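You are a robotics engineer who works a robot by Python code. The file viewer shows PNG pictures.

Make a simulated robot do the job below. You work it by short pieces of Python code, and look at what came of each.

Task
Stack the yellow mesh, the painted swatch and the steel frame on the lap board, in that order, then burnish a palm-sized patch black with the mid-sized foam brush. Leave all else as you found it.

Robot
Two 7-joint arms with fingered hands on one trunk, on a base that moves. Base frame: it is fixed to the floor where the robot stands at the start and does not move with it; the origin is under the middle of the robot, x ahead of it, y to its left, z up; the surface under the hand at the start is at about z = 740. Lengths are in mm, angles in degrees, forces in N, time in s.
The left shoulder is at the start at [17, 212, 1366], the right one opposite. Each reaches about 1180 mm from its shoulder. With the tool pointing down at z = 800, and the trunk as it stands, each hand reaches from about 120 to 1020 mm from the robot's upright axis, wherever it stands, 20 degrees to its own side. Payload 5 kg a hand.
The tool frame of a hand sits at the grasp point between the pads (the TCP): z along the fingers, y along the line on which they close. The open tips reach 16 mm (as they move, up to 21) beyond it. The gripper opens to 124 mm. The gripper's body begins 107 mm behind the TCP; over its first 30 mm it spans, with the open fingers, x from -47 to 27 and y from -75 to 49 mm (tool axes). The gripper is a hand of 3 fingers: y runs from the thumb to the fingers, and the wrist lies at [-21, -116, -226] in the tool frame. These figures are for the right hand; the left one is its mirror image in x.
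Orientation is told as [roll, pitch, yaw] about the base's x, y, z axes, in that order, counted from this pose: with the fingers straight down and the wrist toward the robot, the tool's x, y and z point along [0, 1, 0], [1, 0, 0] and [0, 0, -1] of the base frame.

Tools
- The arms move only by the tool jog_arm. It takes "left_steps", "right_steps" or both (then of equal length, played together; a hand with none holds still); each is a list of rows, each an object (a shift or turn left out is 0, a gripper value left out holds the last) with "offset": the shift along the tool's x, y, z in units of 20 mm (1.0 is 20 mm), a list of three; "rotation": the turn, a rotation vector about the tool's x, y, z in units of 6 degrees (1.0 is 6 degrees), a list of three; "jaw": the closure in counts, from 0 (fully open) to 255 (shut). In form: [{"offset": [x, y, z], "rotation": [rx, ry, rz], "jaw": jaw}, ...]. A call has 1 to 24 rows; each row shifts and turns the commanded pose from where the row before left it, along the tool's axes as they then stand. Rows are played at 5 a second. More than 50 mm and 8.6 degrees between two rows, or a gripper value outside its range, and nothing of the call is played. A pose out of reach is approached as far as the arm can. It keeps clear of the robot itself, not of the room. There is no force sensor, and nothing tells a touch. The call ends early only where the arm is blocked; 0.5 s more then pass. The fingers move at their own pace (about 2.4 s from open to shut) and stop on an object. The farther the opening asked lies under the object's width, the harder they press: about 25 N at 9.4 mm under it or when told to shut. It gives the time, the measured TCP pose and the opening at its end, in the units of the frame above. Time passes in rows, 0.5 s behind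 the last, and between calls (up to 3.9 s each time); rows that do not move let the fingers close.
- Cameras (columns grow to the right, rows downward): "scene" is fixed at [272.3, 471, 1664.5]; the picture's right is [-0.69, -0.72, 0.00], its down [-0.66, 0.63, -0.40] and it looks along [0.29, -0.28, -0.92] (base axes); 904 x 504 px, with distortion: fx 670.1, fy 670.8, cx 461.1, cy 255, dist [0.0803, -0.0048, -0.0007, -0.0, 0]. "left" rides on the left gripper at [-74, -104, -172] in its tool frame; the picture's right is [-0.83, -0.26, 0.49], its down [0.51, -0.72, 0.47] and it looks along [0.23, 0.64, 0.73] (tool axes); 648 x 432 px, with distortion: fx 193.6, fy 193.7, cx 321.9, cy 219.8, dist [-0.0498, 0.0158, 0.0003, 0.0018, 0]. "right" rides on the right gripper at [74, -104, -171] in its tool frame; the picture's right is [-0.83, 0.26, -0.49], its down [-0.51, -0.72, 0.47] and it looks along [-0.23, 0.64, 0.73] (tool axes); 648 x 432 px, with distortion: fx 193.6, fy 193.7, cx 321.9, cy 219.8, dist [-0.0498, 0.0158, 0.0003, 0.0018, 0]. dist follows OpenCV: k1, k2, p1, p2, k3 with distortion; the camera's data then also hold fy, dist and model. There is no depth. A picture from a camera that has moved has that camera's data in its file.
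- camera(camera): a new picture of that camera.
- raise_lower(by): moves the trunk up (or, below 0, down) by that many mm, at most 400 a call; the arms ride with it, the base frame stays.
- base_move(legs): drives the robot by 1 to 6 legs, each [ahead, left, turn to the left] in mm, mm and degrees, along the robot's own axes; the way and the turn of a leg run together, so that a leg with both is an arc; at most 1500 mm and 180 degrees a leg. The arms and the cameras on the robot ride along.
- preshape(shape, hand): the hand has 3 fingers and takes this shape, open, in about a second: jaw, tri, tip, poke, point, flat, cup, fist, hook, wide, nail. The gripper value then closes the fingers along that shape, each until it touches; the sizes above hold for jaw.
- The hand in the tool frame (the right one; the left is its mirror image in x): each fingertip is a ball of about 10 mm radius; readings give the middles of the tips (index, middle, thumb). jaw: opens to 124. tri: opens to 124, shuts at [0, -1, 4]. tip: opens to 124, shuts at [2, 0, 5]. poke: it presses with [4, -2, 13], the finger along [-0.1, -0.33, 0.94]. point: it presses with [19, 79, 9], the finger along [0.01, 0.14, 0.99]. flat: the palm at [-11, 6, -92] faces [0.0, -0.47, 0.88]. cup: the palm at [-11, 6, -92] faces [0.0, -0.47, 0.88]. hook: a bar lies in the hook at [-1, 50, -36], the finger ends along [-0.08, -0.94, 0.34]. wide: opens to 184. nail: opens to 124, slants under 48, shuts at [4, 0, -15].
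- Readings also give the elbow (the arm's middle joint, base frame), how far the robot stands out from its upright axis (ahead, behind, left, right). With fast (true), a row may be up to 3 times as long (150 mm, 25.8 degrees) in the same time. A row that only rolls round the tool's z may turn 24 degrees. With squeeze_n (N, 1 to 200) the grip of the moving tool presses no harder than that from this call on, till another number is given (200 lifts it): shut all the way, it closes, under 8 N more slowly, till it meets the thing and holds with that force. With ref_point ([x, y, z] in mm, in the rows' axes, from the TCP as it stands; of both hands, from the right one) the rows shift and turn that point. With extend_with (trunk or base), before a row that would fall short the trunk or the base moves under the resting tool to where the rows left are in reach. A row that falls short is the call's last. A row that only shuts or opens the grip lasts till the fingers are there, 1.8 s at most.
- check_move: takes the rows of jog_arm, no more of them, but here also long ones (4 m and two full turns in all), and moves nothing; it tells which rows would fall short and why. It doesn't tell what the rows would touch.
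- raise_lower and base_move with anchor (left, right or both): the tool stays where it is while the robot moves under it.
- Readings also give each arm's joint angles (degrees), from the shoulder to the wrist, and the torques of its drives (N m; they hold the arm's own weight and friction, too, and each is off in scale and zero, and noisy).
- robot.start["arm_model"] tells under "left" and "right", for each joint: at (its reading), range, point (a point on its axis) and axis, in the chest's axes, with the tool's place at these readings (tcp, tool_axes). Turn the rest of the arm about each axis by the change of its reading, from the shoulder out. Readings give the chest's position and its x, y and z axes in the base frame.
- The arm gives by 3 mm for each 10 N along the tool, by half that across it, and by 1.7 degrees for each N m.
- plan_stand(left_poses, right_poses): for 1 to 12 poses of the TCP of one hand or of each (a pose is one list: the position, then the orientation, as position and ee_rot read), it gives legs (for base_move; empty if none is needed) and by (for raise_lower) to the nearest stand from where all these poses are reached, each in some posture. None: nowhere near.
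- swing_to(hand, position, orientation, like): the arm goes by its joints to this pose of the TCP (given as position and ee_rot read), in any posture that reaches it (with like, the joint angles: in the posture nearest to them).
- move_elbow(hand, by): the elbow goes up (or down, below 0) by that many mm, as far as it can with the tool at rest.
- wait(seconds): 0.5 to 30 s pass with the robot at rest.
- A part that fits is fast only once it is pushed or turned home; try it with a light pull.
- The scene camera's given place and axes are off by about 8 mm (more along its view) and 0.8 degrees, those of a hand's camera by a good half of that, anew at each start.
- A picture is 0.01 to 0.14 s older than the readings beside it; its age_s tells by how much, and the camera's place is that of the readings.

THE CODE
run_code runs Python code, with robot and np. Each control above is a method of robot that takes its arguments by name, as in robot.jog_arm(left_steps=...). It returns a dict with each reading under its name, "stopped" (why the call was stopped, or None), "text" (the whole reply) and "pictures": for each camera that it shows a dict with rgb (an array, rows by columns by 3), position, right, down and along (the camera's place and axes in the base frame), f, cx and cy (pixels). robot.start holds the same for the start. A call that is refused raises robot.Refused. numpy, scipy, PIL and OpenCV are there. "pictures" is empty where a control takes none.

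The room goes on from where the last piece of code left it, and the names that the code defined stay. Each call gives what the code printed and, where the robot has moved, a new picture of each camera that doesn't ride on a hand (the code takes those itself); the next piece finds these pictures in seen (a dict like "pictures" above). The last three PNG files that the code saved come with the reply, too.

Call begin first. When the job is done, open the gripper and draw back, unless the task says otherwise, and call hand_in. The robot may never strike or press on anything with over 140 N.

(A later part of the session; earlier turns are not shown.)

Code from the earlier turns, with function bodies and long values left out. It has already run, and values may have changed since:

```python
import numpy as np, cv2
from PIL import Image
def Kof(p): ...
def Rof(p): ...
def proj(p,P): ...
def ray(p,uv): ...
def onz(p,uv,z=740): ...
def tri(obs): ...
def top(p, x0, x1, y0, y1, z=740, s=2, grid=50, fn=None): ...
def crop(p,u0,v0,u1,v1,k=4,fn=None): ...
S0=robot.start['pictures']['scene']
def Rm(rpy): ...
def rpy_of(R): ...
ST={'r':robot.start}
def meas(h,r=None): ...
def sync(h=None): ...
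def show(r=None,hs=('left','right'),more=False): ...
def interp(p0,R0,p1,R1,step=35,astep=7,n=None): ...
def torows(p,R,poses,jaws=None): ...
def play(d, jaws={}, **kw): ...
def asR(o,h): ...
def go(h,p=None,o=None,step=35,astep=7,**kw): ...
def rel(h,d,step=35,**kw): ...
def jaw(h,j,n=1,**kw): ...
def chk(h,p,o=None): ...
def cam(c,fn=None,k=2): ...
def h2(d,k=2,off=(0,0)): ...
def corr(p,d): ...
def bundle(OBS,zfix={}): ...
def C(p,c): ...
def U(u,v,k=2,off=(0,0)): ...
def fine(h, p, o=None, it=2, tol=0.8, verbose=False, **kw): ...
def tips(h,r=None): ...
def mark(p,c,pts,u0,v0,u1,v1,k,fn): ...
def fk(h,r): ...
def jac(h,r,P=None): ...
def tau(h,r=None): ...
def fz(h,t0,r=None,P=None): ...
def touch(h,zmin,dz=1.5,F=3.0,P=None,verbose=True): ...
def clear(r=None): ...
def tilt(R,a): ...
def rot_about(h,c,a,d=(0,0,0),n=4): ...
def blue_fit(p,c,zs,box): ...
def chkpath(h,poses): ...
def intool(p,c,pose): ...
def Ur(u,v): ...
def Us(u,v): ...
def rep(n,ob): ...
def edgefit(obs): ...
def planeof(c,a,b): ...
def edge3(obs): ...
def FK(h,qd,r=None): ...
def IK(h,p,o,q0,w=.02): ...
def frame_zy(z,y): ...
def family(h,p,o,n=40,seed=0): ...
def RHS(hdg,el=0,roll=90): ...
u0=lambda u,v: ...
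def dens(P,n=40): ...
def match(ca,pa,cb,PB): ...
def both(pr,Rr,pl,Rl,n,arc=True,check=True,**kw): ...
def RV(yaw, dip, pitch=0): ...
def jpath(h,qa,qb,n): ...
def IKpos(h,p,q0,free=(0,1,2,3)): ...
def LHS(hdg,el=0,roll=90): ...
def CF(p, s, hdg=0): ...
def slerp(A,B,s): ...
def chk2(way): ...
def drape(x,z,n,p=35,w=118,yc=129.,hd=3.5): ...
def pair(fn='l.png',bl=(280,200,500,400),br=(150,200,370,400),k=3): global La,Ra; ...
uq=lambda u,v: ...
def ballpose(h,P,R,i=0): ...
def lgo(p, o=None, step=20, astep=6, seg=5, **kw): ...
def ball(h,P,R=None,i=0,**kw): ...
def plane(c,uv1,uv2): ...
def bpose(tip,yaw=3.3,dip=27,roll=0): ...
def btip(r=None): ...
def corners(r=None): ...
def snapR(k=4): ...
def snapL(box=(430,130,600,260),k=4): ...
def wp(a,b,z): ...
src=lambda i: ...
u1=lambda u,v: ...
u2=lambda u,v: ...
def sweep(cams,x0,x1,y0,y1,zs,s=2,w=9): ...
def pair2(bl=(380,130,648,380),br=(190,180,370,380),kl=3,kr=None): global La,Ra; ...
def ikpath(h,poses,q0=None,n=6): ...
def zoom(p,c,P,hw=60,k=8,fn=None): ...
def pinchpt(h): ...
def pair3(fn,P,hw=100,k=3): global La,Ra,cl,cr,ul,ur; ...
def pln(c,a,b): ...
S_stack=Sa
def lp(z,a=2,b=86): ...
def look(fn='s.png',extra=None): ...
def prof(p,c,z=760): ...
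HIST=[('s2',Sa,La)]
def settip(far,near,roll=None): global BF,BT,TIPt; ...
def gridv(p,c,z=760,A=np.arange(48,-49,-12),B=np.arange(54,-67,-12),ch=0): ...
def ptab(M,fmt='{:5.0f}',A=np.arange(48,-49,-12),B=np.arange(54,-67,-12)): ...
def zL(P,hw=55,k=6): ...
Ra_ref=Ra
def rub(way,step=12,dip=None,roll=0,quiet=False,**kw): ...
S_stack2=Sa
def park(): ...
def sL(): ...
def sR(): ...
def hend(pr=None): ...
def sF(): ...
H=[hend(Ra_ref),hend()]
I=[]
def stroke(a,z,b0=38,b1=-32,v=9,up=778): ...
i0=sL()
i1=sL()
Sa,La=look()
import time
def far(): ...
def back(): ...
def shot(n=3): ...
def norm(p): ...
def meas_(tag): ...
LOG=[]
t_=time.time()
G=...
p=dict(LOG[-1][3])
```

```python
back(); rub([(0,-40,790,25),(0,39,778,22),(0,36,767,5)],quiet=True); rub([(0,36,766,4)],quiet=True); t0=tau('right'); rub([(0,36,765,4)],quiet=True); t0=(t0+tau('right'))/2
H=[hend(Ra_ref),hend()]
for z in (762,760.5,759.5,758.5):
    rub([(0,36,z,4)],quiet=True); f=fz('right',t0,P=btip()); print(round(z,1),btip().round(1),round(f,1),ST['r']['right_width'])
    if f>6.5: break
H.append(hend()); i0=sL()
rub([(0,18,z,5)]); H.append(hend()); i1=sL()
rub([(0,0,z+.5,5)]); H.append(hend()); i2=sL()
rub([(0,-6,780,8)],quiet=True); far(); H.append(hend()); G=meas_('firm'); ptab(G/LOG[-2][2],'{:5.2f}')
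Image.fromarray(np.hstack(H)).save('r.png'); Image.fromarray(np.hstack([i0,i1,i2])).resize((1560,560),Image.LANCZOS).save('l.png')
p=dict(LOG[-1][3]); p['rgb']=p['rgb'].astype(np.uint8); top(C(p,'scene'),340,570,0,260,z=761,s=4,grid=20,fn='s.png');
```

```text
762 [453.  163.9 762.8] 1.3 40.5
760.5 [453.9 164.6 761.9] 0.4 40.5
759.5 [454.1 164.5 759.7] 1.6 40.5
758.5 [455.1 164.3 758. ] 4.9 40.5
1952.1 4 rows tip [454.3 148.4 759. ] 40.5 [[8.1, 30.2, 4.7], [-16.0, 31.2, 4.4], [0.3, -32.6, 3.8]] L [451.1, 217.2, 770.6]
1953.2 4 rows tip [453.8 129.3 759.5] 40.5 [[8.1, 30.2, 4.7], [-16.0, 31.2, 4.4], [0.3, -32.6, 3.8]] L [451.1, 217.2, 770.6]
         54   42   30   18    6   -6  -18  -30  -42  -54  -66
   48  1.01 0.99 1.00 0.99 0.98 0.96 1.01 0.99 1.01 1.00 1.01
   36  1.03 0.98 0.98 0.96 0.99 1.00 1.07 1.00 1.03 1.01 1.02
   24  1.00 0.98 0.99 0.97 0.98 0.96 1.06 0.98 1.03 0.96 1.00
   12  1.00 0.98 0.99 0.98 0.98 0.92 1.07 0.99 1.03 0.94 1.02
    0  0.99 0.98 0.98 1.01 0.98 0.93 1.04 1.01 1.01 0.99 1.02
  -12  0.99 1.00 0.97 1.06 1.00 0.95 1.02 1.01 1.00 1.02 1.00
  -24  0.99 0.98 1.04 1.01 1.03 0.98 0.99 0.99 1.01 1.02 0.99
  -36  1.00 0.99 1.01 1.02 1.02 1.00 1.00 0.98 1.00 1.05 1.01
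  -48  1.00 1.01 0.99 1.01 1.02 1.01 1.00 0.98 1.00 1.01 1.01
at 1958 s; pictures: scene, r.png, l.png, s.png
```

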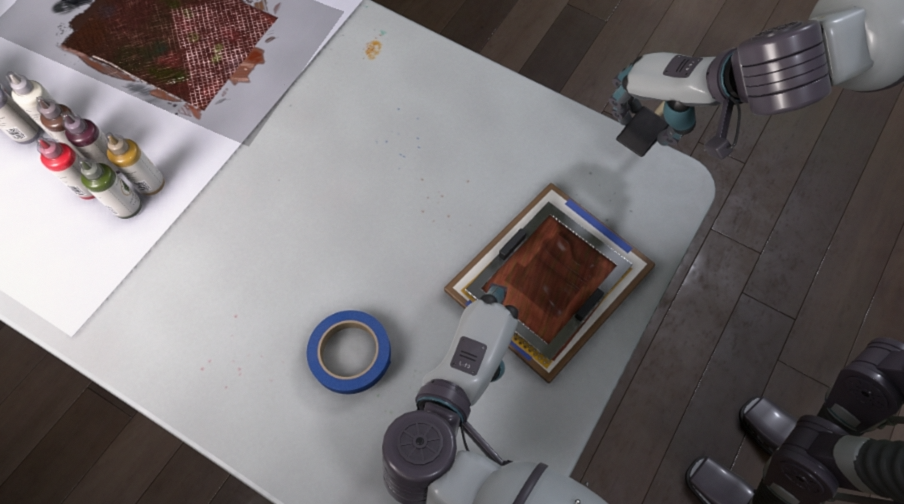

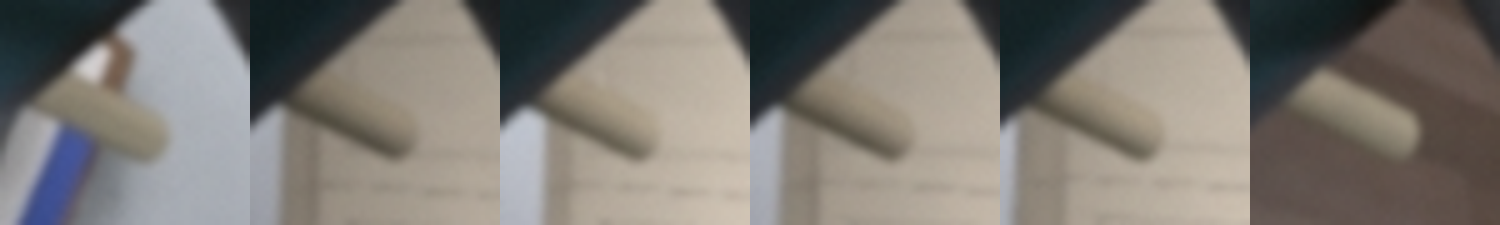

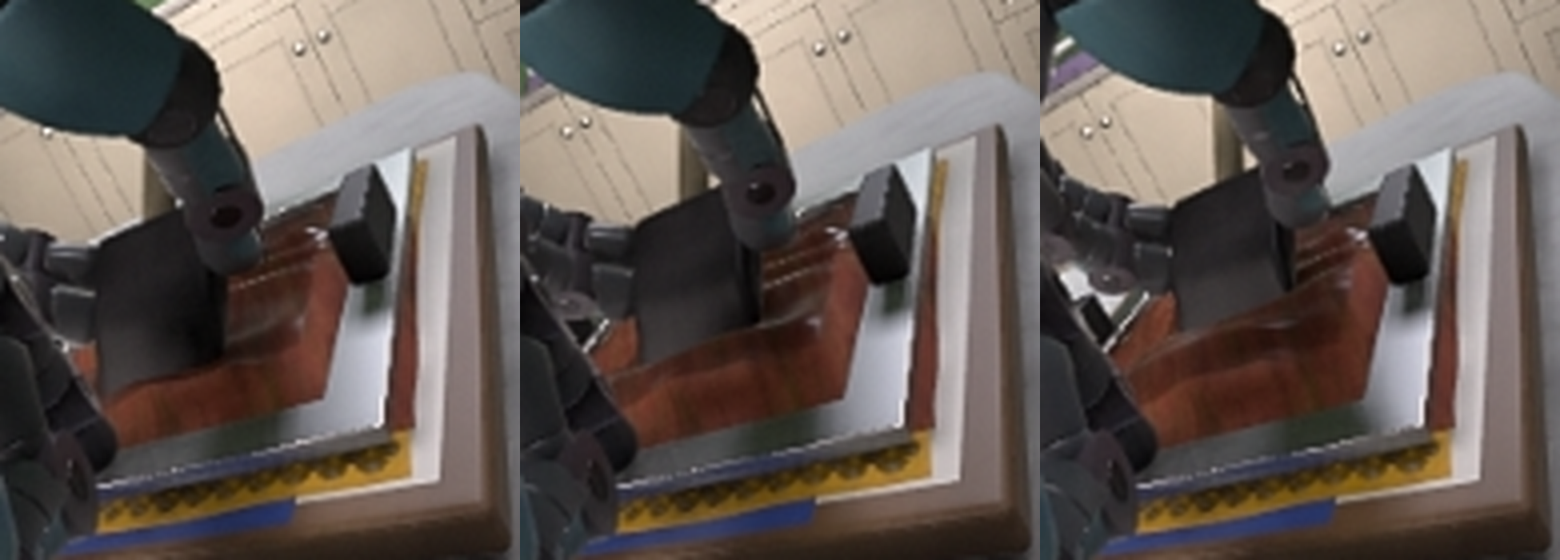

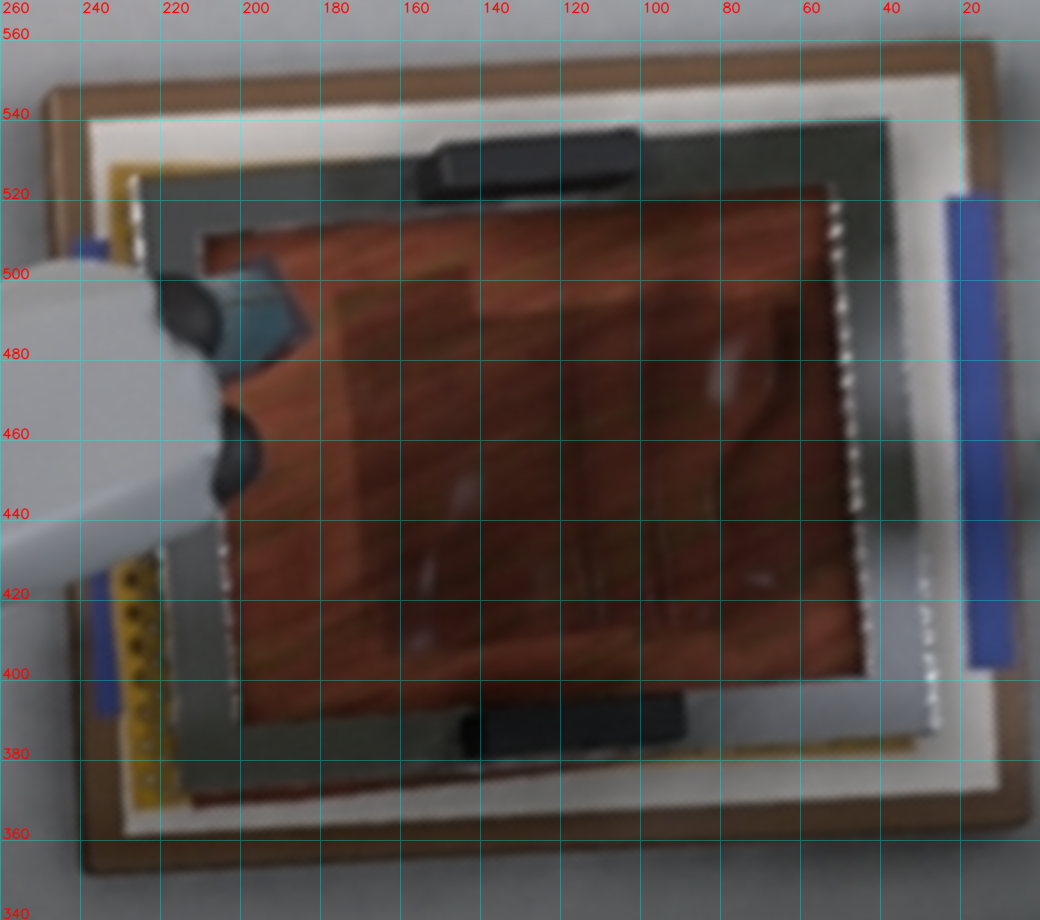

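```python
back(); rub([(12,-40,795,25),(12,41,782,22)]+stroke(12,760.4)[1:3],quiet=True); j0=sR()
rub([(12,18,760.4,7)],quiet=True); j1=sR(); rub([(12,-5,760.4,7)],quiet=True); j2=sR(); i2=sL()
rub(stroke(12,760.4,up=782)[3:]); far(); G=meas_('far1'); ptab(G/LOG[-2][2],'{:5.2f}')
Image.fromarray(np.hstack([j0,j1,j2])).resize((1650,400),Image.LANCZOS).save('r.png')
p=dict(LOG[-1][3]); p['rgb']=p['rgb'].astype(np.uint8); top(C(p,'scene'),340,570,0,260,z=761,s=4,grid=20,fn='s.png');
```

```text
1967.2 6 rows tip [469.8  90.8 783.1] 40.8 [[7.6, 29.6, 4.2], [-15.0, 30.5, 4.7], [0.8, -32.9, 3.6]] L [451.1, 217.3, 770.3]
         54   42   30   18    6   -6  -18  -30  -42  -54  -66
   48  1.01 1.00 0.98 0.97 0.90 0.96 0.89 0.90 0.99 1.01 1.01
   36  0.99 0.98 0.97 0.96 0.87 0.91 0.88 0.97 1.02 1.01 1.03
   24  0.99 0.98 1.00 1.02 1.02 1.03 1.01 0.99 1.00 0.95 1.01
   12  0.99 0.96 1.00 1.00 1.02 1.02 1.00 0.98 1.00 0.95 1.01
    0  0.97 0.96 1.04 1.02 1.01 1.00 1.00 0.99 0.99 1.00 1.00
  -12  0.97 1.02 1.10 1.02 1.02 1.03 0.98 0.99 1.01 0.98 0.99
  -24  1.01 1.02 1.09 1.01 1.00 1.02 1.01 0.98 1.00 0.99 1.00
  -36  1.00 1.01 1.00 0.99 0.99 1.00 1.00 1.00 1.00 0.97 0.99
  -48  1.00 1.00 0.99 1.01 1.00 1.01 0.99 0.99 0.99 0.99 0.98
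at 1970 s; pictures: scene, r.png, s.png
```

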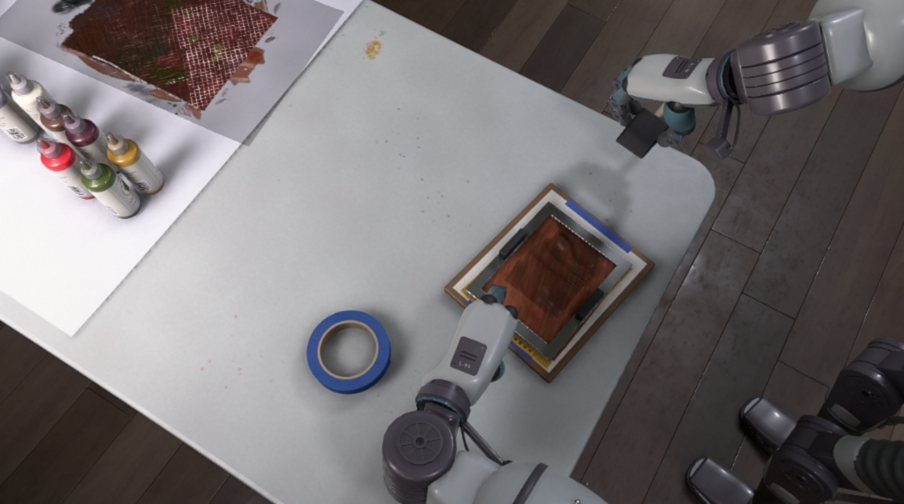

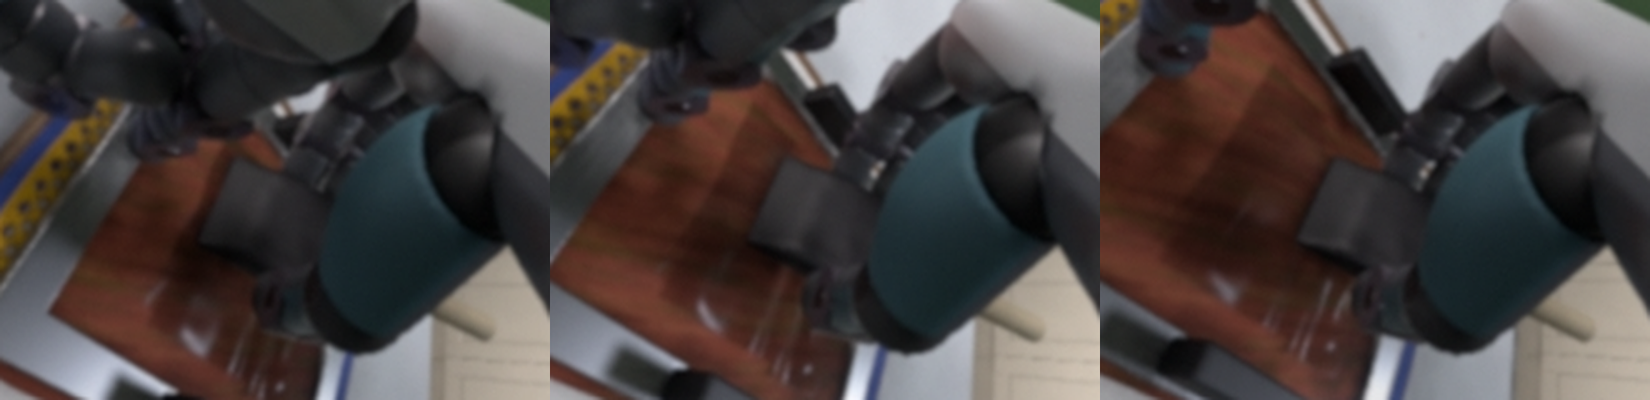

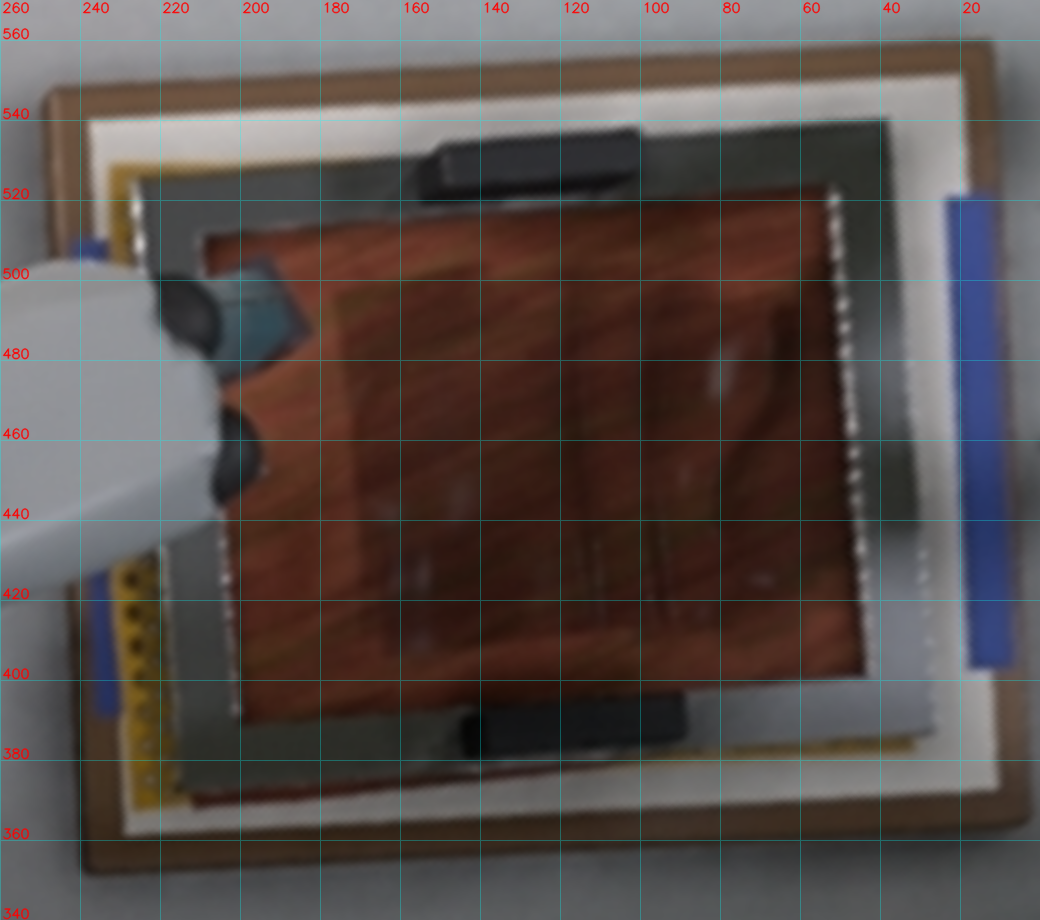

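```python
G0=LOG[-2][2]
for k in range(2):
    back(); W=[(12,-40,795,25)]
    for i in range(2+k): W+=stroke(12,760.0,b0=39,b1=-36,up=781)
    rub(W); far(); G=meas_(f'far{k+2}'); print((G/G0)[:3].round(2))
p=dict(LOG[-1][3]); p['rgb']=p['rgb'].astype(np.uint8); top(C(p,'scene'),340,570,0,260,z=761,s=4,grid=20,fn='s.png'); ptab(G)
Image.fromarray(np.hstack([hend(Ra_ref),hend()])).save('r.png')
```

```text
1981.6 46 rows tip [470.9  90.5 780.3] 40.9 [[7.6, 29.6, 4.2], [-15.1, 30.8, 4.9], [0.8, -32.9, 3.6]] L [451.2, 217.1, 770.4]
[[1.01 0.99 0.95 0.93 0.75 0.82 0.86 0.82 0.91 1.   1.03]
 [0.97 0.93 0.94 0.96 0.84 0.85 0.87 0.92 0.92 0.99 1.02]
 [0.99 0.95 1.01 1.02 1.02 1.01 1.   0.94 0.99 0.9  0.99]]
2001.8 67 rows tip [468.6  92.  780.3] 40.5 [[8.6, 29.9, 4.5], [-14.8, 31.4, 4.9], [0.7, -32.5, 4.2]] L [451.1, 217.4, 770.4]
[[1.   0.99 0.93 0.9  0.74 0.81 0.87 0.82 0.92 1.   1.03]
 [0.98 0.89 0.94 0.95 0.84 0.84 0.87 0.91 0.93 0.97 1.03]
 [0.99 0.9  1.02 1.01 1.   1.02 1.03 0.87 1.01 0.85 1.02]]
         54   42   30   18    6   -6  -18  -30  -42  -54  -66
   48    97   98   87   74   72   71   68   68   66   81   85
   36    70   76   66   63   67   67   61   59   55   78   69
   24    99   70   69   69   72   61   62   50   54   61   39
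   12    98   74   67   62   59   54   54   41   54   60   48
    0    87   64   54   59   57   49   54   48   61   47   56
  -12    80   60   48   53   49   48   54   51   53   51   50
  -24    80   60   44   43   45   48   48   44   53   48   52
  -36    72   55   45   44   47   51   47   46   54   53   56
  -48    66   70   64   63   66   68   64   62   68   67   84
at 2005 s; pictures: scene, s.png, r.png
```

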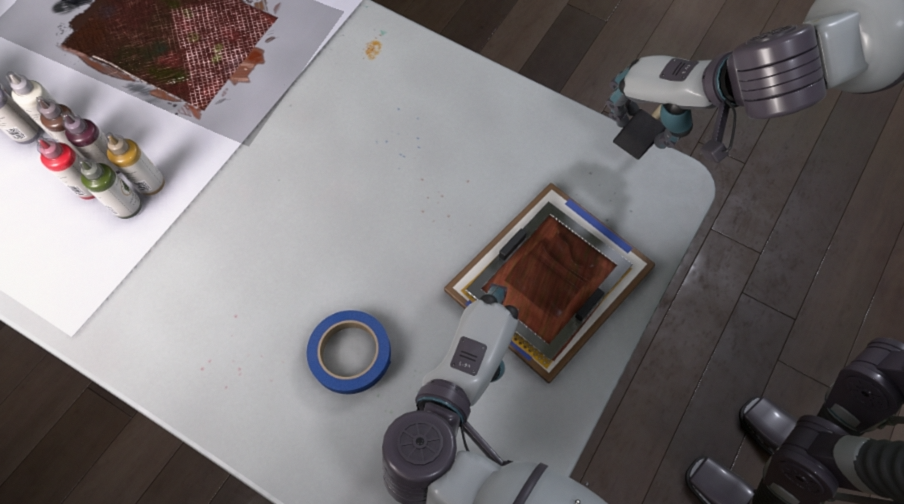

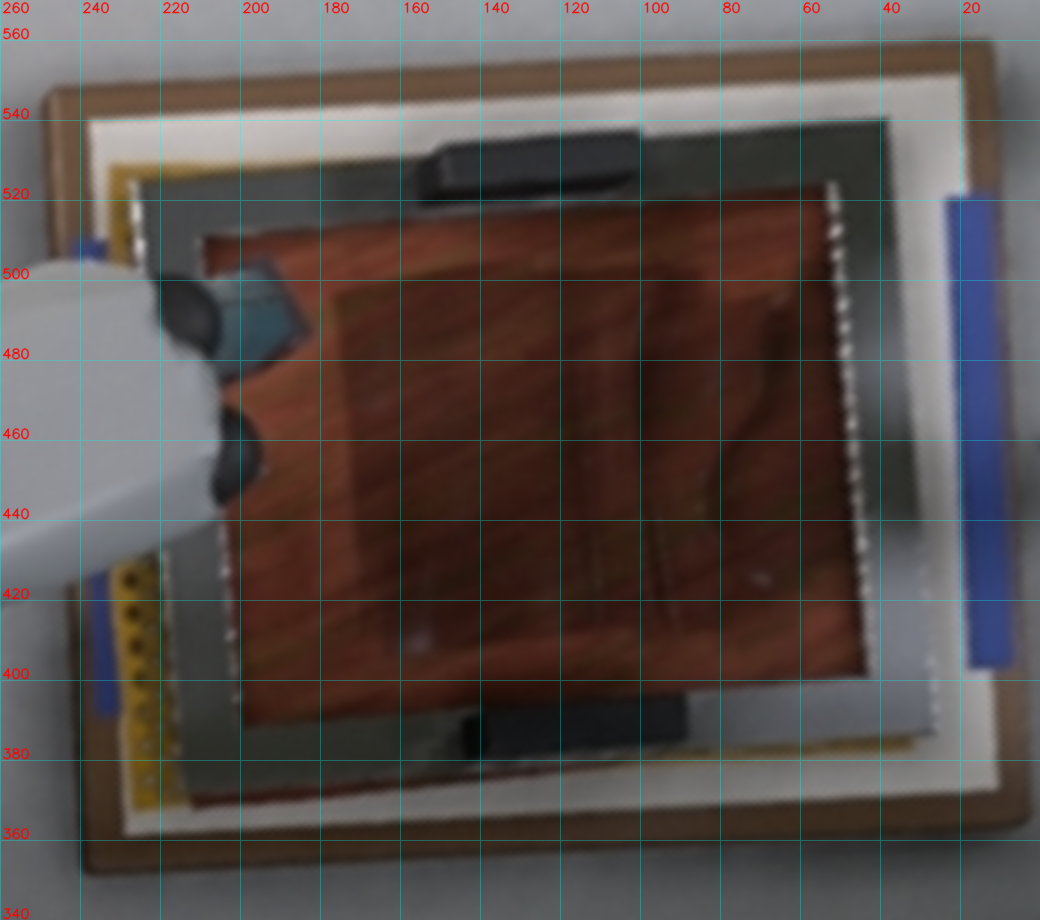

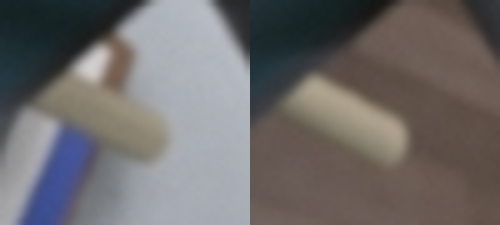

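```python
rel('left',[0,0,7],step=1.8); rel('left',[0,3,35],step=8)
lgo((520,320,880),[0,-15,-40],step=18,astep=5,seg=4); lgo((600,380,900),[0,-10,-25],step=18,astep=5,seg=4); clear()
G=meas_('clean'); ptab(G)
p=dict(LOG[-1][3]); p['rgb']=p['rgb'].astype(np.uint8); S_c1=p
a=top(C(S_stack,'scene'),360,550,20,240,z=761,s=3.5,grid=0); b=top(C(p,'scene'),360,550,20,240,z=761,s=3.5,grid=0)
Image.fromarray(np.hstack([a,b])).save('s.png')
ga=cv2.GaussianBlur(a.astype(np.float32),(0,0),6)[...,0]; gb=cv2.GaussianBlur(b.astype(np.float32),(0,0),6)[...,0]
Image.fromarray(cv2.applyColorMap(np.clip((gb/ga-0.5)/0.6*255,0,255).astype(np.uint8),cv2.COLORMAP_JET)[...,::-1].copy()).save('t.png')
ptab(gridv(p,'scene')/gridv(S_stack,'scene'),'{:5.2f}')
```

```text
left elbow [  37.9  408.  1043.1]  right elbow [ 257.9 -546.8 1032.5] 
         54   42   30   18    6   -6  -18  -30  -42  -54  -66
   48    97   87   74   63   61   61   58   56   60   71   73
   36    98   66   55   55   57   56   50   49   47   64   60
   24    90   60   57   62   61   52   51   44   44   48   36
   12    90   66   62   58   53   49   44   36   44   50   43
    0    89   65   58   60   55   46   47   42   52   43   48
  -12    97   68   59   59   53   49   51   46   48   45   44
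  -24    99   70   54   50   50   50   47   42   50   44   47
  -36    85   64   55   51   53   54   47   45   52   51   53
  -48    78   84   76   74   75   75   69   63   68   66   82
         54   42   30   18    6   -6  -18  -30  -42  -54  -66
   48  0.93 0.87 0.76 0.71 0.68 0.73 0.74 0.65 0.71 0.82 0.88
   36  0.95 0.65 0.62 0.68 0.73 0.72 0.71 0.70 0.71 0.84 0.88
   24  0.95 0.67 0.80 0.89 0.85 0.80 0.85 0.70 0.81 0.86 1.04
   12  0.98 0.70 0.77 0.83 0.84 0.74 0.80 0.68 0.89 0.89 1.07
    0  0.97 0.67 0.70 0.83 0.82 0.72 0.81 0.74 0.83 0.94 0.97
  -12  1.00 0.65 0.67 0.79 0.80 0.77 0.81 0.80 0.86 0.96 0.96
  -24  0.99 0.68 0.68 0.77 0.82 0.82 0.83 0.81 0.89 0.98 1.04
  -36  0.90 0.70 0.58 0.53 0.55 0.56 0.63 0.73 0.83 1.11 1.26
  -48  0.85 0.83 0.79 0.77 0.80 0.81 0.82 0.82 0.96 1.16 1.25
at 2013 s; pictures: scene, s.png, t.png
```

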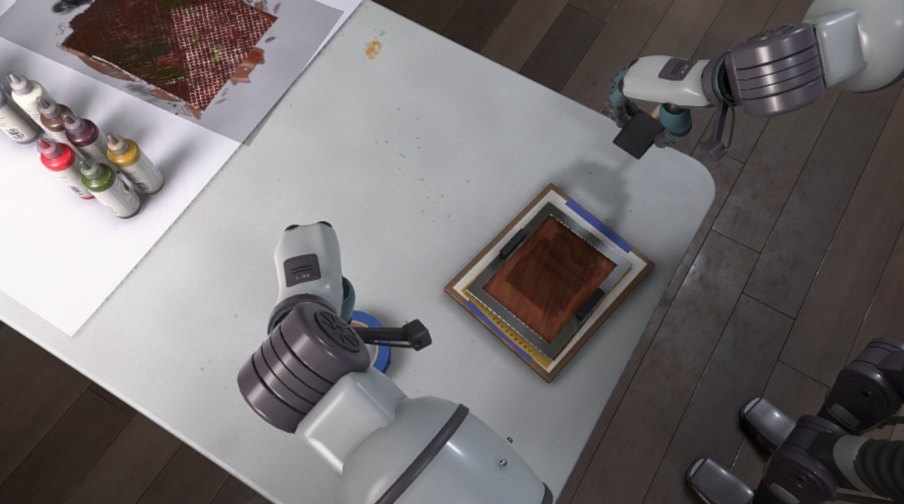

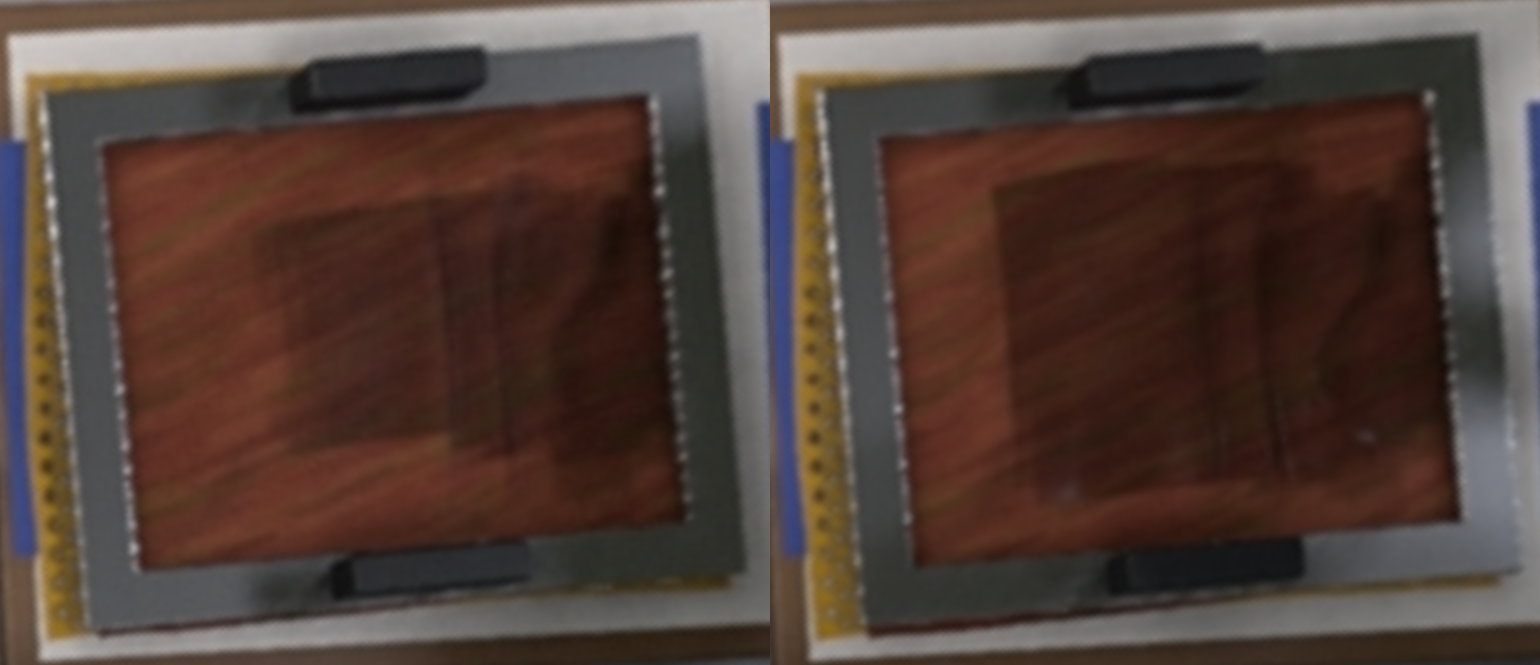

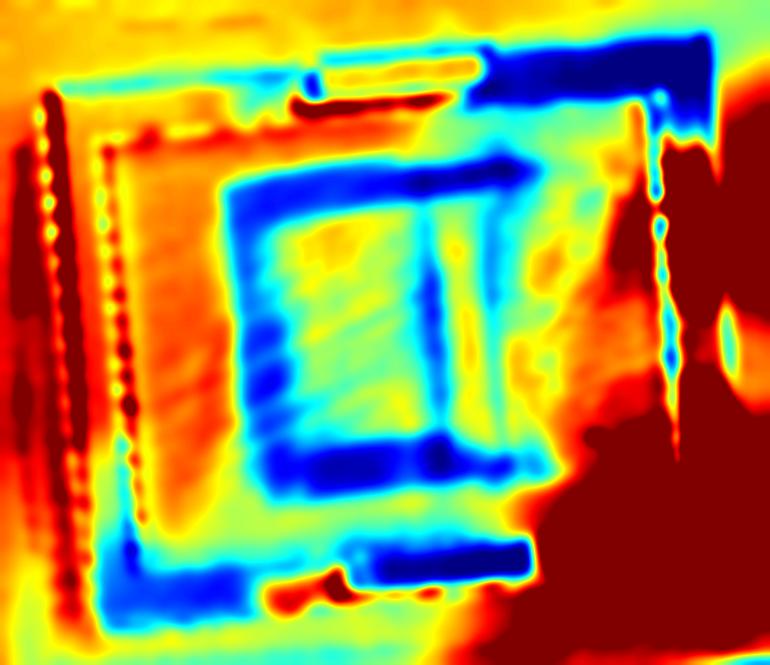

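```python
way=[((760,330,930),[0,-15,0]),((900,300,930),[0,-25,25]),((980,280,900),[0,-25,30])]
t=chkpath('left',way); print(t[:400])
if t.startswith('every'):
    for p_,o_ in way: lgo(p_,o_,step=22,astep=5,seg=6); clear()
    La=cam('left','l.png'); Lfar=La; show()
```

```text
every row is in reach
left fingertips at the last pose, as now bent (base frame): [[985.0, 274.0, 893.0], [951.0, 274.0, 945.0], [964.0, 256.0, 940.0]]
left elbow [ 162.3  322.6 1018.1]  right elbow [ 257.9 -546.8 1032.5] 
left elbow [ 275.6  183.9 1030.7]  right elbow [ 257.9 -546.8 1032.5] 
left elbow [ 361.1  136.9 1116.9]  right elbow [ 257.9 -546.8 1032.5] 
left [979.2, 277.5, 898.1] [0.2, -25.0, 29.7] w 0.3 poke err [-0.8 -2.5 -1.9]
right [509.9, -125.8, 816.5] [-8.0, 0.0, 5.3] w 40.6 jaw err [-0.1  4.2 -3.5]
at 2019 s; pictures: scene, l.png
```

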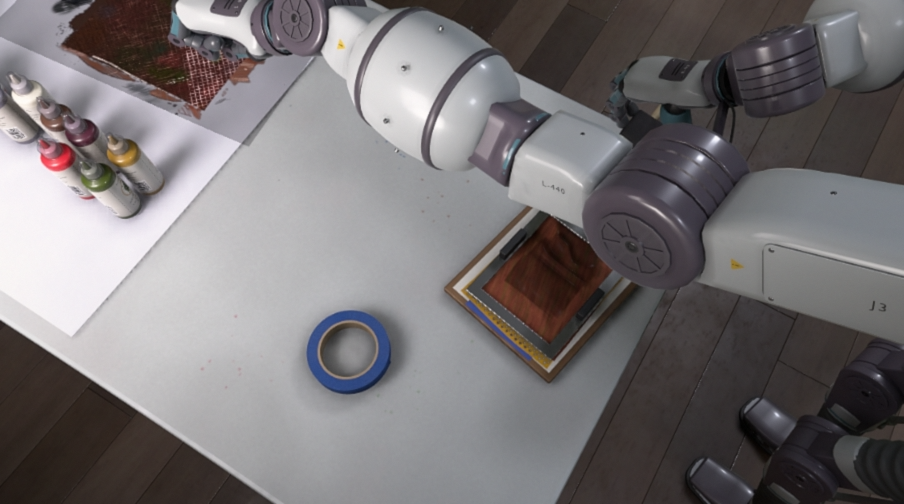

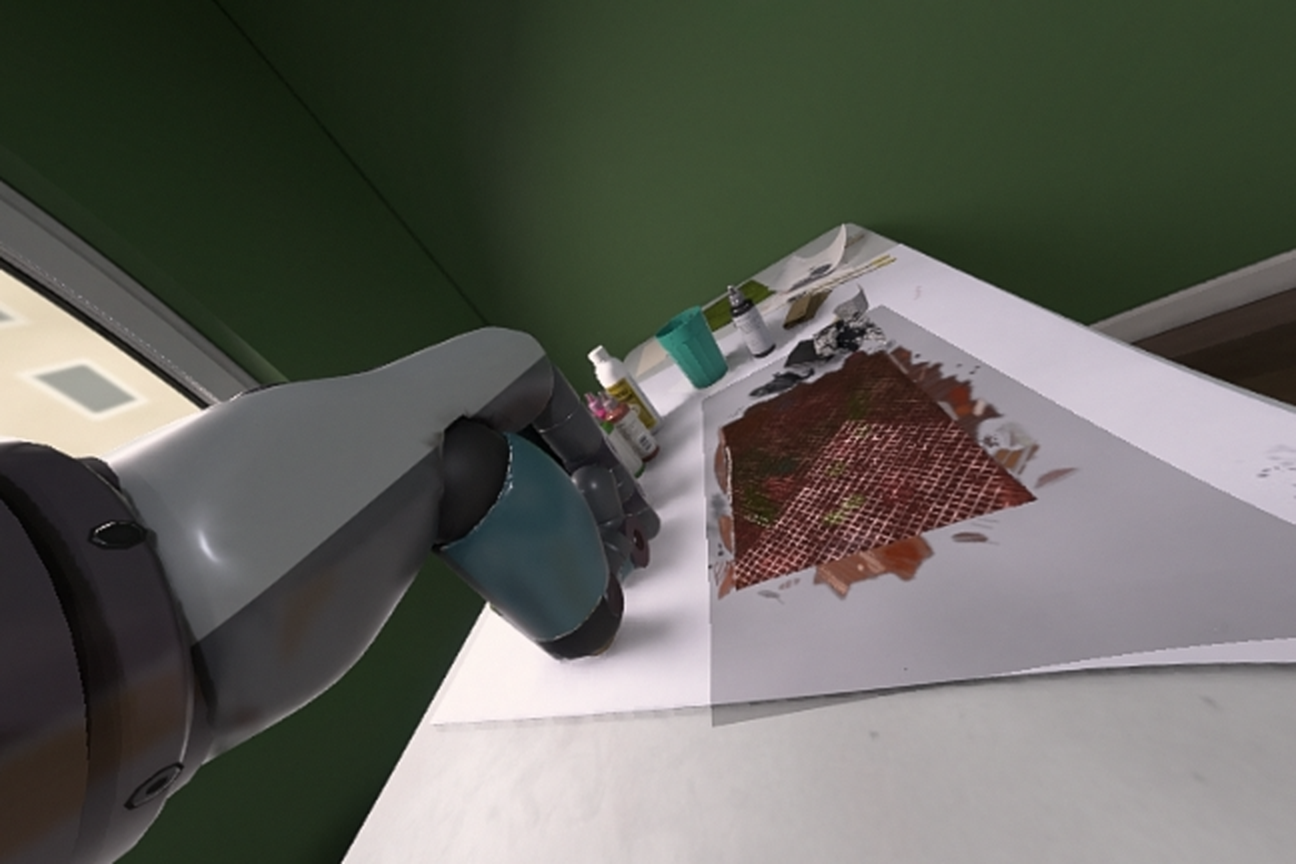

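```python
ims=[cam('left') for _ in range(4)]; q=dict(ims[0]); q['rgb']=np.mean([i['rgb'].astype(np.float32) for i in ims],0).astype(np.uint8)
crop(q,315,100,475,215,9,'l.png')
top(C(q,'left'),1050,1550,100,650,z=744,s=2,grid=50,fn='t.png');
```

```text
at 2019 s; pictures: l.png, t.png
```

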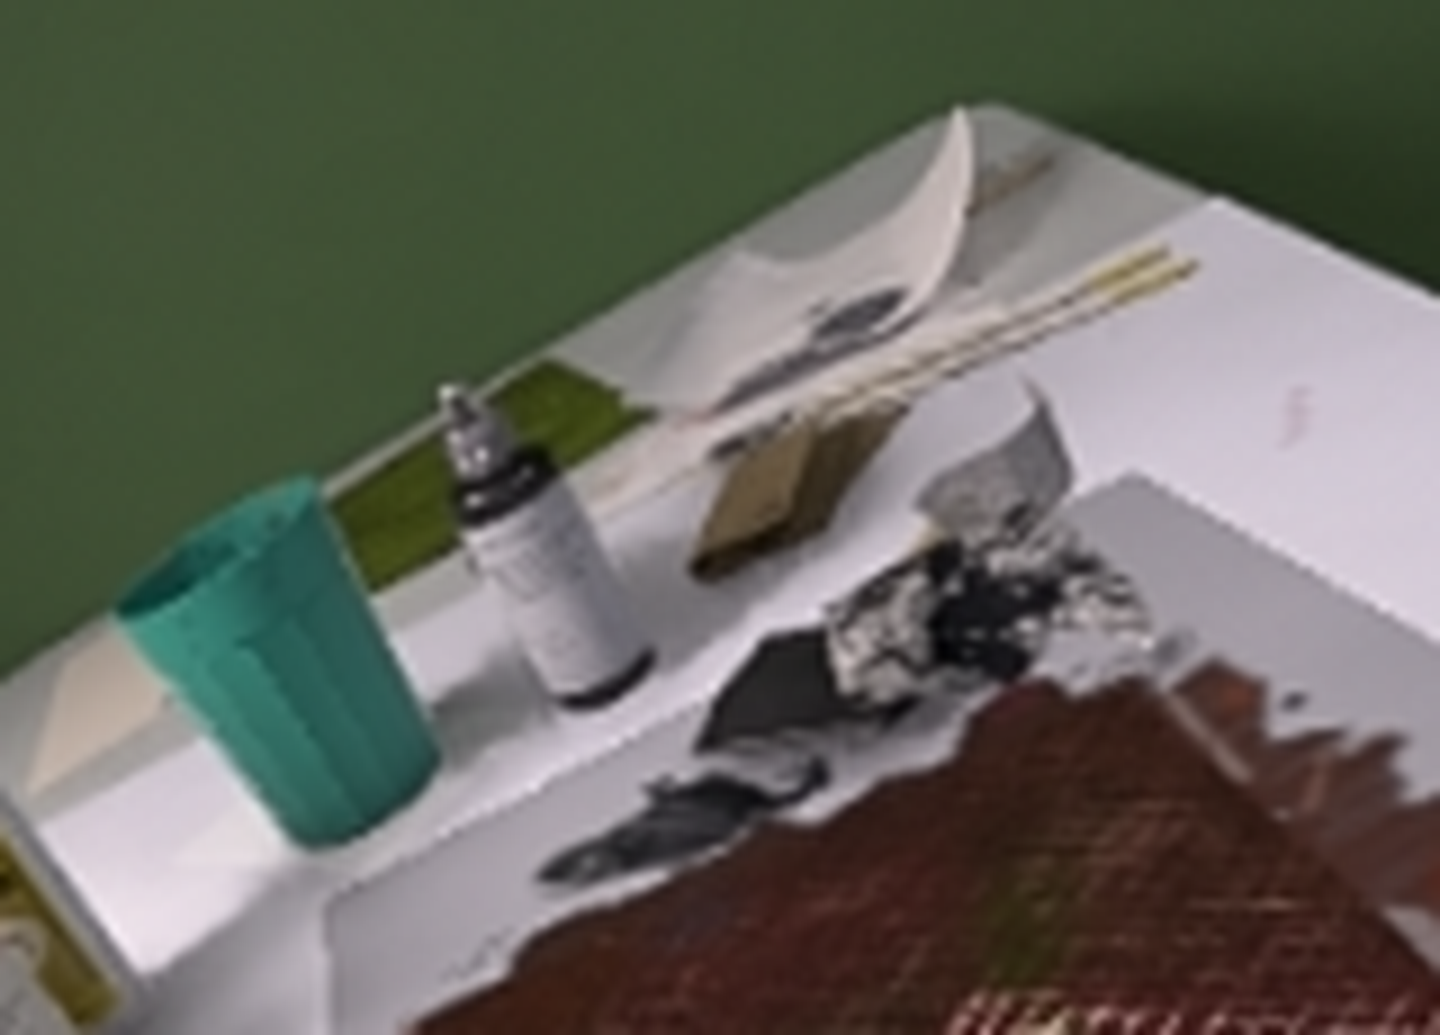

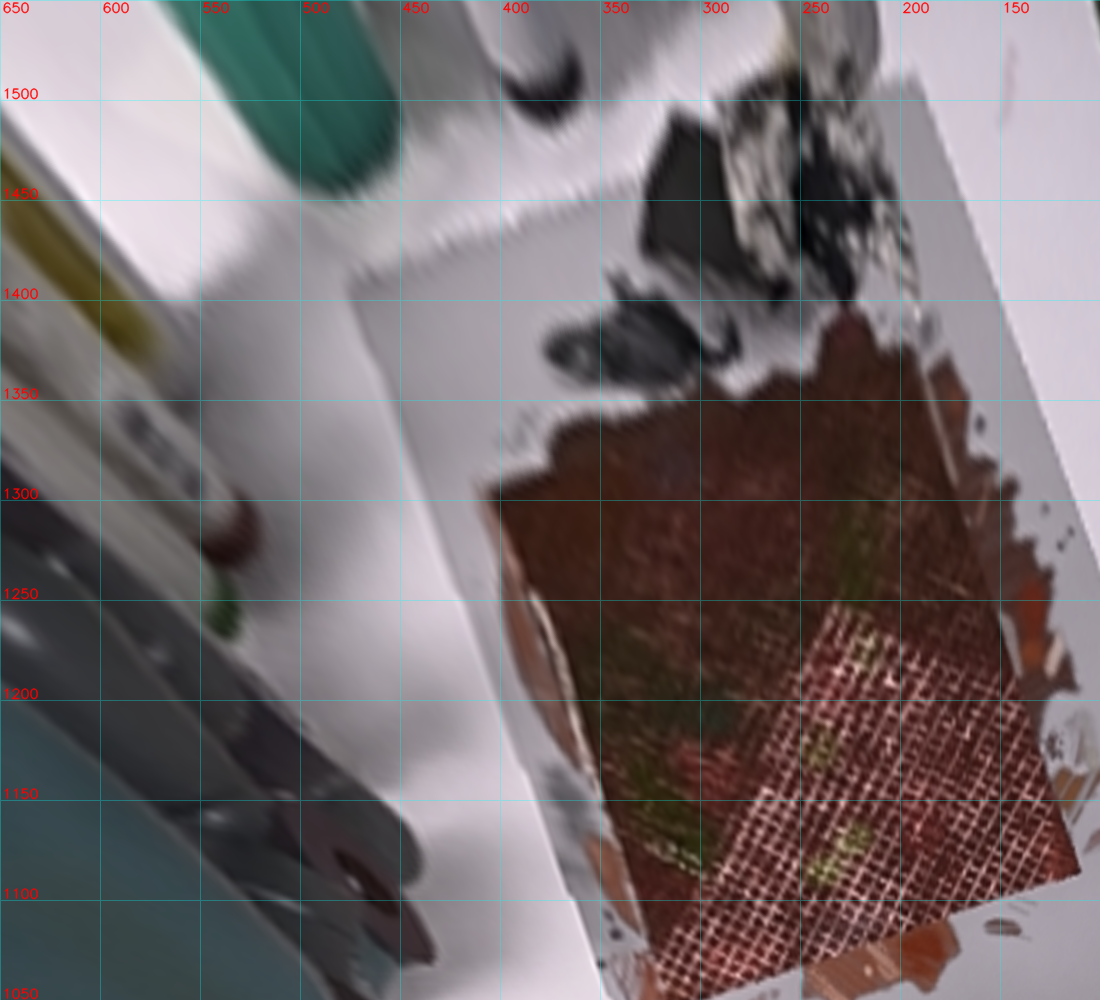

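```python
for p_,o_ in [((900,300,930),[0,-25,25]),((760,350,930),[0,-15,0]),((620,400,920),[0,-10,-25])]: lgo(p_,o_,step=22,astep=5,seg=6); clear()
def lin(v): v=v/255.; return np.where(v<0.04045,v/12.92,((v+0.055)/1.055)**2.4)
def reg(p,a0,a1,b0,b1):
    P=np.array([wp(a,b,761) for a in np.arange(a0,a1+.1,1.5) for b in np.arange(b0,b1+.1,1.5)]); u=proj(C(p,'scene'),P).astype(np.float32)
    return cv2.remap(p['rgb'].astype(np.float32),u[None,:,0],u[None,:,1],cv2.INTER_LINEAR)[0].mean(0)
pn=shot()
for nm,r_ in [('fresh left',(-30,40,52,70)),('old lane',(-20,25,0,22)),('far band',(38,44,0,35)),('left band',(-20,35,35,41)),('near band',(-40,-35,-5,25))]:
    print(nm,*[f"{reg(p,*r_).round()} chroma {(lambda l:l[0]-l[2])(lin(reg(p,*r_))):.3f} |" for p in (S_stack,S_stack2,pn)])
```

```text
left elbow [ 271.3  179.7 1020.8]  right elbow [ 257.9 -546.8 1032.5] 
left elbow [ 161.6  320.7 1016. ]  right elbow [ 256.3 -545.6 1033. ] 
left elbow [  61.6  408.4 1051.4]  right elbow [ 257.5 -543.2 1030.2] 
fresh left [98. 54. 39.] chroma 0.103 | [101.  56.  40.] chroma 0.109 | [97. 53. 38.] chroma 0.101 |
old lane [70. 39. 31.] chroma 0.047 | [56. 29. 20.] chroma 0.033 | [60. 31. 22.] chroma 0.036 |
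far band [97. 52. 38.] chroma 0.100 | [77. 40. 29.] chroma 0.062 | [60. 31. 22.] chroma 0.037 |
left band [96. 52. 38.] chroma 0.097 | [69. 36. 26.] chroma 0.049 | [63. 33. 23.] chroma 0.041 |
near band [100.  55.  41.] chroma 0.106 | [84. 45. 32.] chroma 0.074 | [57. 30. 22.] chroma 0.033 |
at 2026 s; pictures: scene
```

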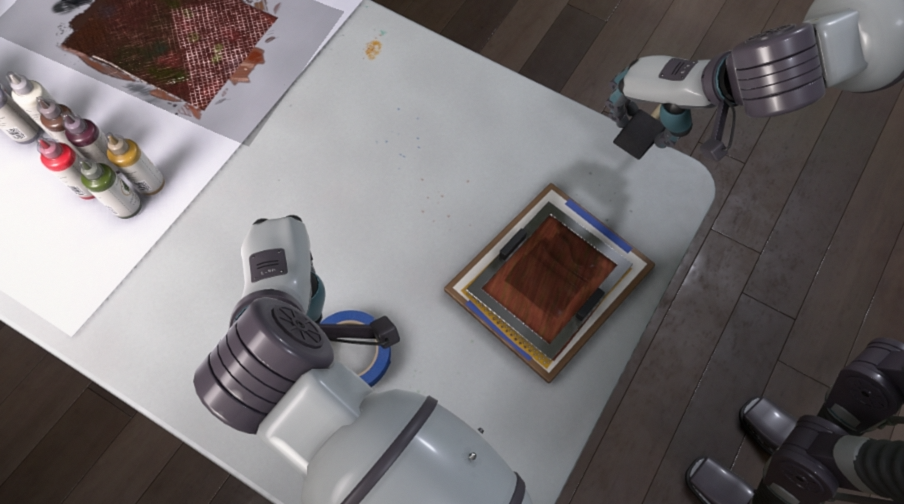

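```python
c0_=C(S0,'scene')
tF=onz(c0_,U(941,272),749)[0]; tN=onz(c0_,U(979,235),749)[0]; hE=onz(c0_,U(817,154),748)[0]; tc0=(tF+tN)/2
print(tF.round(1),tN.round(1),hE.round(1),tc0.round(1),np.degrees(np.arctan2(*(hE-tc0)[[1,0]])))
for yaw in (97,90,83):
    W=[bpose((600,-60,815),45,8),bpose((690,0,800),yaw-15,8),bpose((*tc0[:2],775),yaw,6),bpose((*tc0[:2],748),yaw,6)]
    print(yaw,W[-1][0].round(1),chkpath('right',W)[:500])
show(more=True)
```

```text
[710.3  36.1 749. ] [714.2 -10.4 749. ] [864.3  29.9 748. ] [712.3  12.8 749. ] 6.384893989266164
97 [752.   18.8 755.5] right hand would fall short: row 3, 4 (row 3: the arm is stretched; short by 16.0 mm and 6.0 degrees; the last pose is in reach with the trunk moved by -150.0 mm; with extend_with the robot looks for a place from which the rows are in reach)
right fingertips at the last pose, as now bent (base frame): [[738.0, 52.0, 750.0], [761.0, 56.0, 749.0], [755.0, -9.0, 750.0]]
90 [752.4  14.  755.5] right hand would fall short: row 3, 4 (row 3: the arm is stretched; short by 7.0 mm and 2.0 degrees; the last pose is in reach with the trunk moved by -150.0 mm; with extend_with the robot looks for a place from which the rows are in reach)
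right fingertips at the last pose, as now bent (base frame): [[742.0, 48.0, 750.0], [766.0, 49.0, 749.0], [751.0, -15.0, 750.0]]
83 [752.3   9.  755.5] right hand would fall short: row 4 (row 4: the arm is stretched; short by 14.0 mm and 0.0 degrees; the last pose is in reach with the trunk moved by -100.0 mm; with extend_with the robot looks for a place from which the rows are in reach)
right fingertips at the last pose, as now bent (base frame): [[745.0, 44.0, 750.0], [769.0, 42.0, 749.0], [747.0, -19.0, 750.0]]
left [620.7, 399.4, 918.4] [0.0, -9.7, -25.5] w 0.3 poke err [ 0.7 -0.6 -1.6]
   q [24.8, 47.4, 4.1, 85.0, 71.5, -62.7, -35.4] tau [21.75, 30.48, 10.57, 10.07, 0.74, 0.92, 0.14] elb [61.6, 408.4, 1051.4] tips [[-3.6, 1.0, 3.5], [13.2, -3.9, -55.8], [-8.7, -3.7, -49.9]]
right [510.8, -125.0, 816.7] [-8.0, 0.1, 5.3] w 40.6 jaw err [ 0.8  5.  -3.3]
   q [53.9, 25.9, -75.2, 108.9, 9.9, -87.8, 66.3] tau [39.22, -3.76, 12.34, 10.18, -1.72, 0.15, -0.37] elb [257.5, -543.2, 1030.2] tips [[8.6, 29.9, 4.5], [-15.2, 30.7, 4.8], [0.9, -32.7, 2.8]]
at 2026 s; pictures: scene
```

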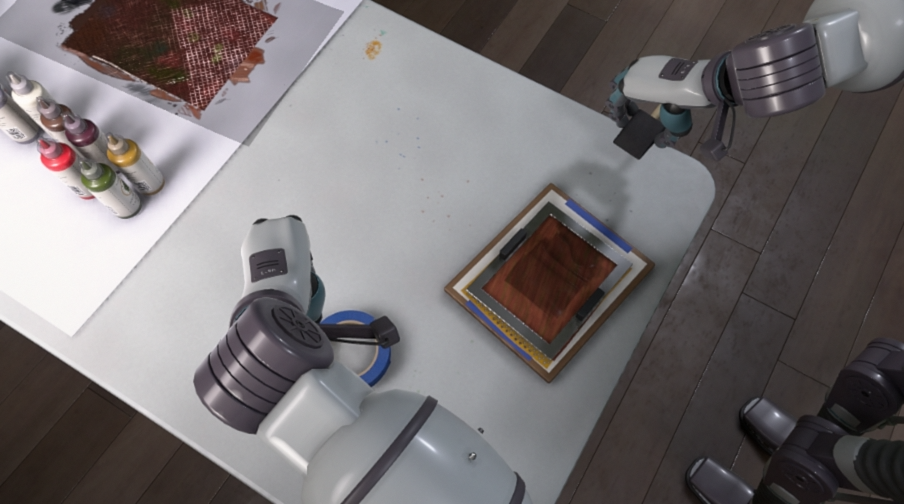

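```python
rel('right',[0,0,25],step=10)
r=ST['r']=robot.base_move(legs=[[80,0,0]]); print(r['text'][:900]); sync(); show(); clear()
for yaw in (96.4,90):
    W=[bpose((650,-60,815),45,8),bpose((700,0,800),yaw-15,8),bpose((*tc0[:2],775),yaw,6),bpose((*tc0[:2],748),yaw,6)]
    print(yaw,W[-1][0].round(1),chkpath('right',W)[:500])
```

```text
clock: 2029.7
left_position: [696.7, 400.5, 918.2]
left_ee_rot: [0.0, -9.7, -25.4]
left_width: 0.3
left_shape: poke
left_fingertips: [[-3.6, 1.0, 3.5], [13.2, -3.9, -55.8], [-8.7, -3.7, -49.9]]
left_joint angles: [24.9, 47.4, 4.1, 84.9, 71.5, -62.8, -35.4]
left_joint torques: [21.54, 29.86, 10.66, 10.1, 0.81, 1.06, 0.14]
left_elbow: [138.9, 408.1, 1051.8]
right_position: [588.4, -125.2, 844.0]
right_ee_rot: [-7.9, 0.1, 5.4]
right_width: 40.5
right_shape: jaw
right_fingertips: [[8.6, 29.9, 4.5], [-15.0, 30.6, 5.3], [-0.2, -32.6, 4.2]]
right_joint angles: [54.8, 25.9, -73.8, 111.1, 11.3, -90.4, 65.4]
right_joint torques: [38.18, -3.18, 11.69, 9.72, -1.79, 0.02, -0.26]
right_elbow: [340.2, -546.7, 1040.1]
trunk travel left (down, up): [-541.0, 23.0]
robot x, y, heading: [8.7, -155.2, -0.3]
stands out: [742.0, 260.0, 729.0, 471.0]
chest position: [11.0, -156.5, 1362.1]
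chest axes: [[0.9779, 
left [696.7, 400.5, 918.2] [0.0, -9.7, -25.4] w 0.3 poke err [0. 0. 0.]
right [588.4, -125.2, 844.0] [-7.9, 0.1, 5.4] w 40.5 jaw err [0. 0. 0.]
left elbow [ 138.9  408.1 1051.8]  right elbow [ 340.2 -546.7 1040.1] 
96.4 [752.1  18.4 755.5] every row is in reach
right fingertips at the last pose, as now bent (base frame): [[740.0, 48.0, 750.0], [764.0, 51.0, 749.0], [756.0, -14.0, 750.0]]
90 [752.4  14.  755.5] every row is in reach
right fingertips at the last pose, as now bent (base frame): [[743.0, 45.0, 750.0], [767.0, 45.0, 749.0], [752.0, -18.0, 750.0]]
at 2030 s; pictures: scene
```

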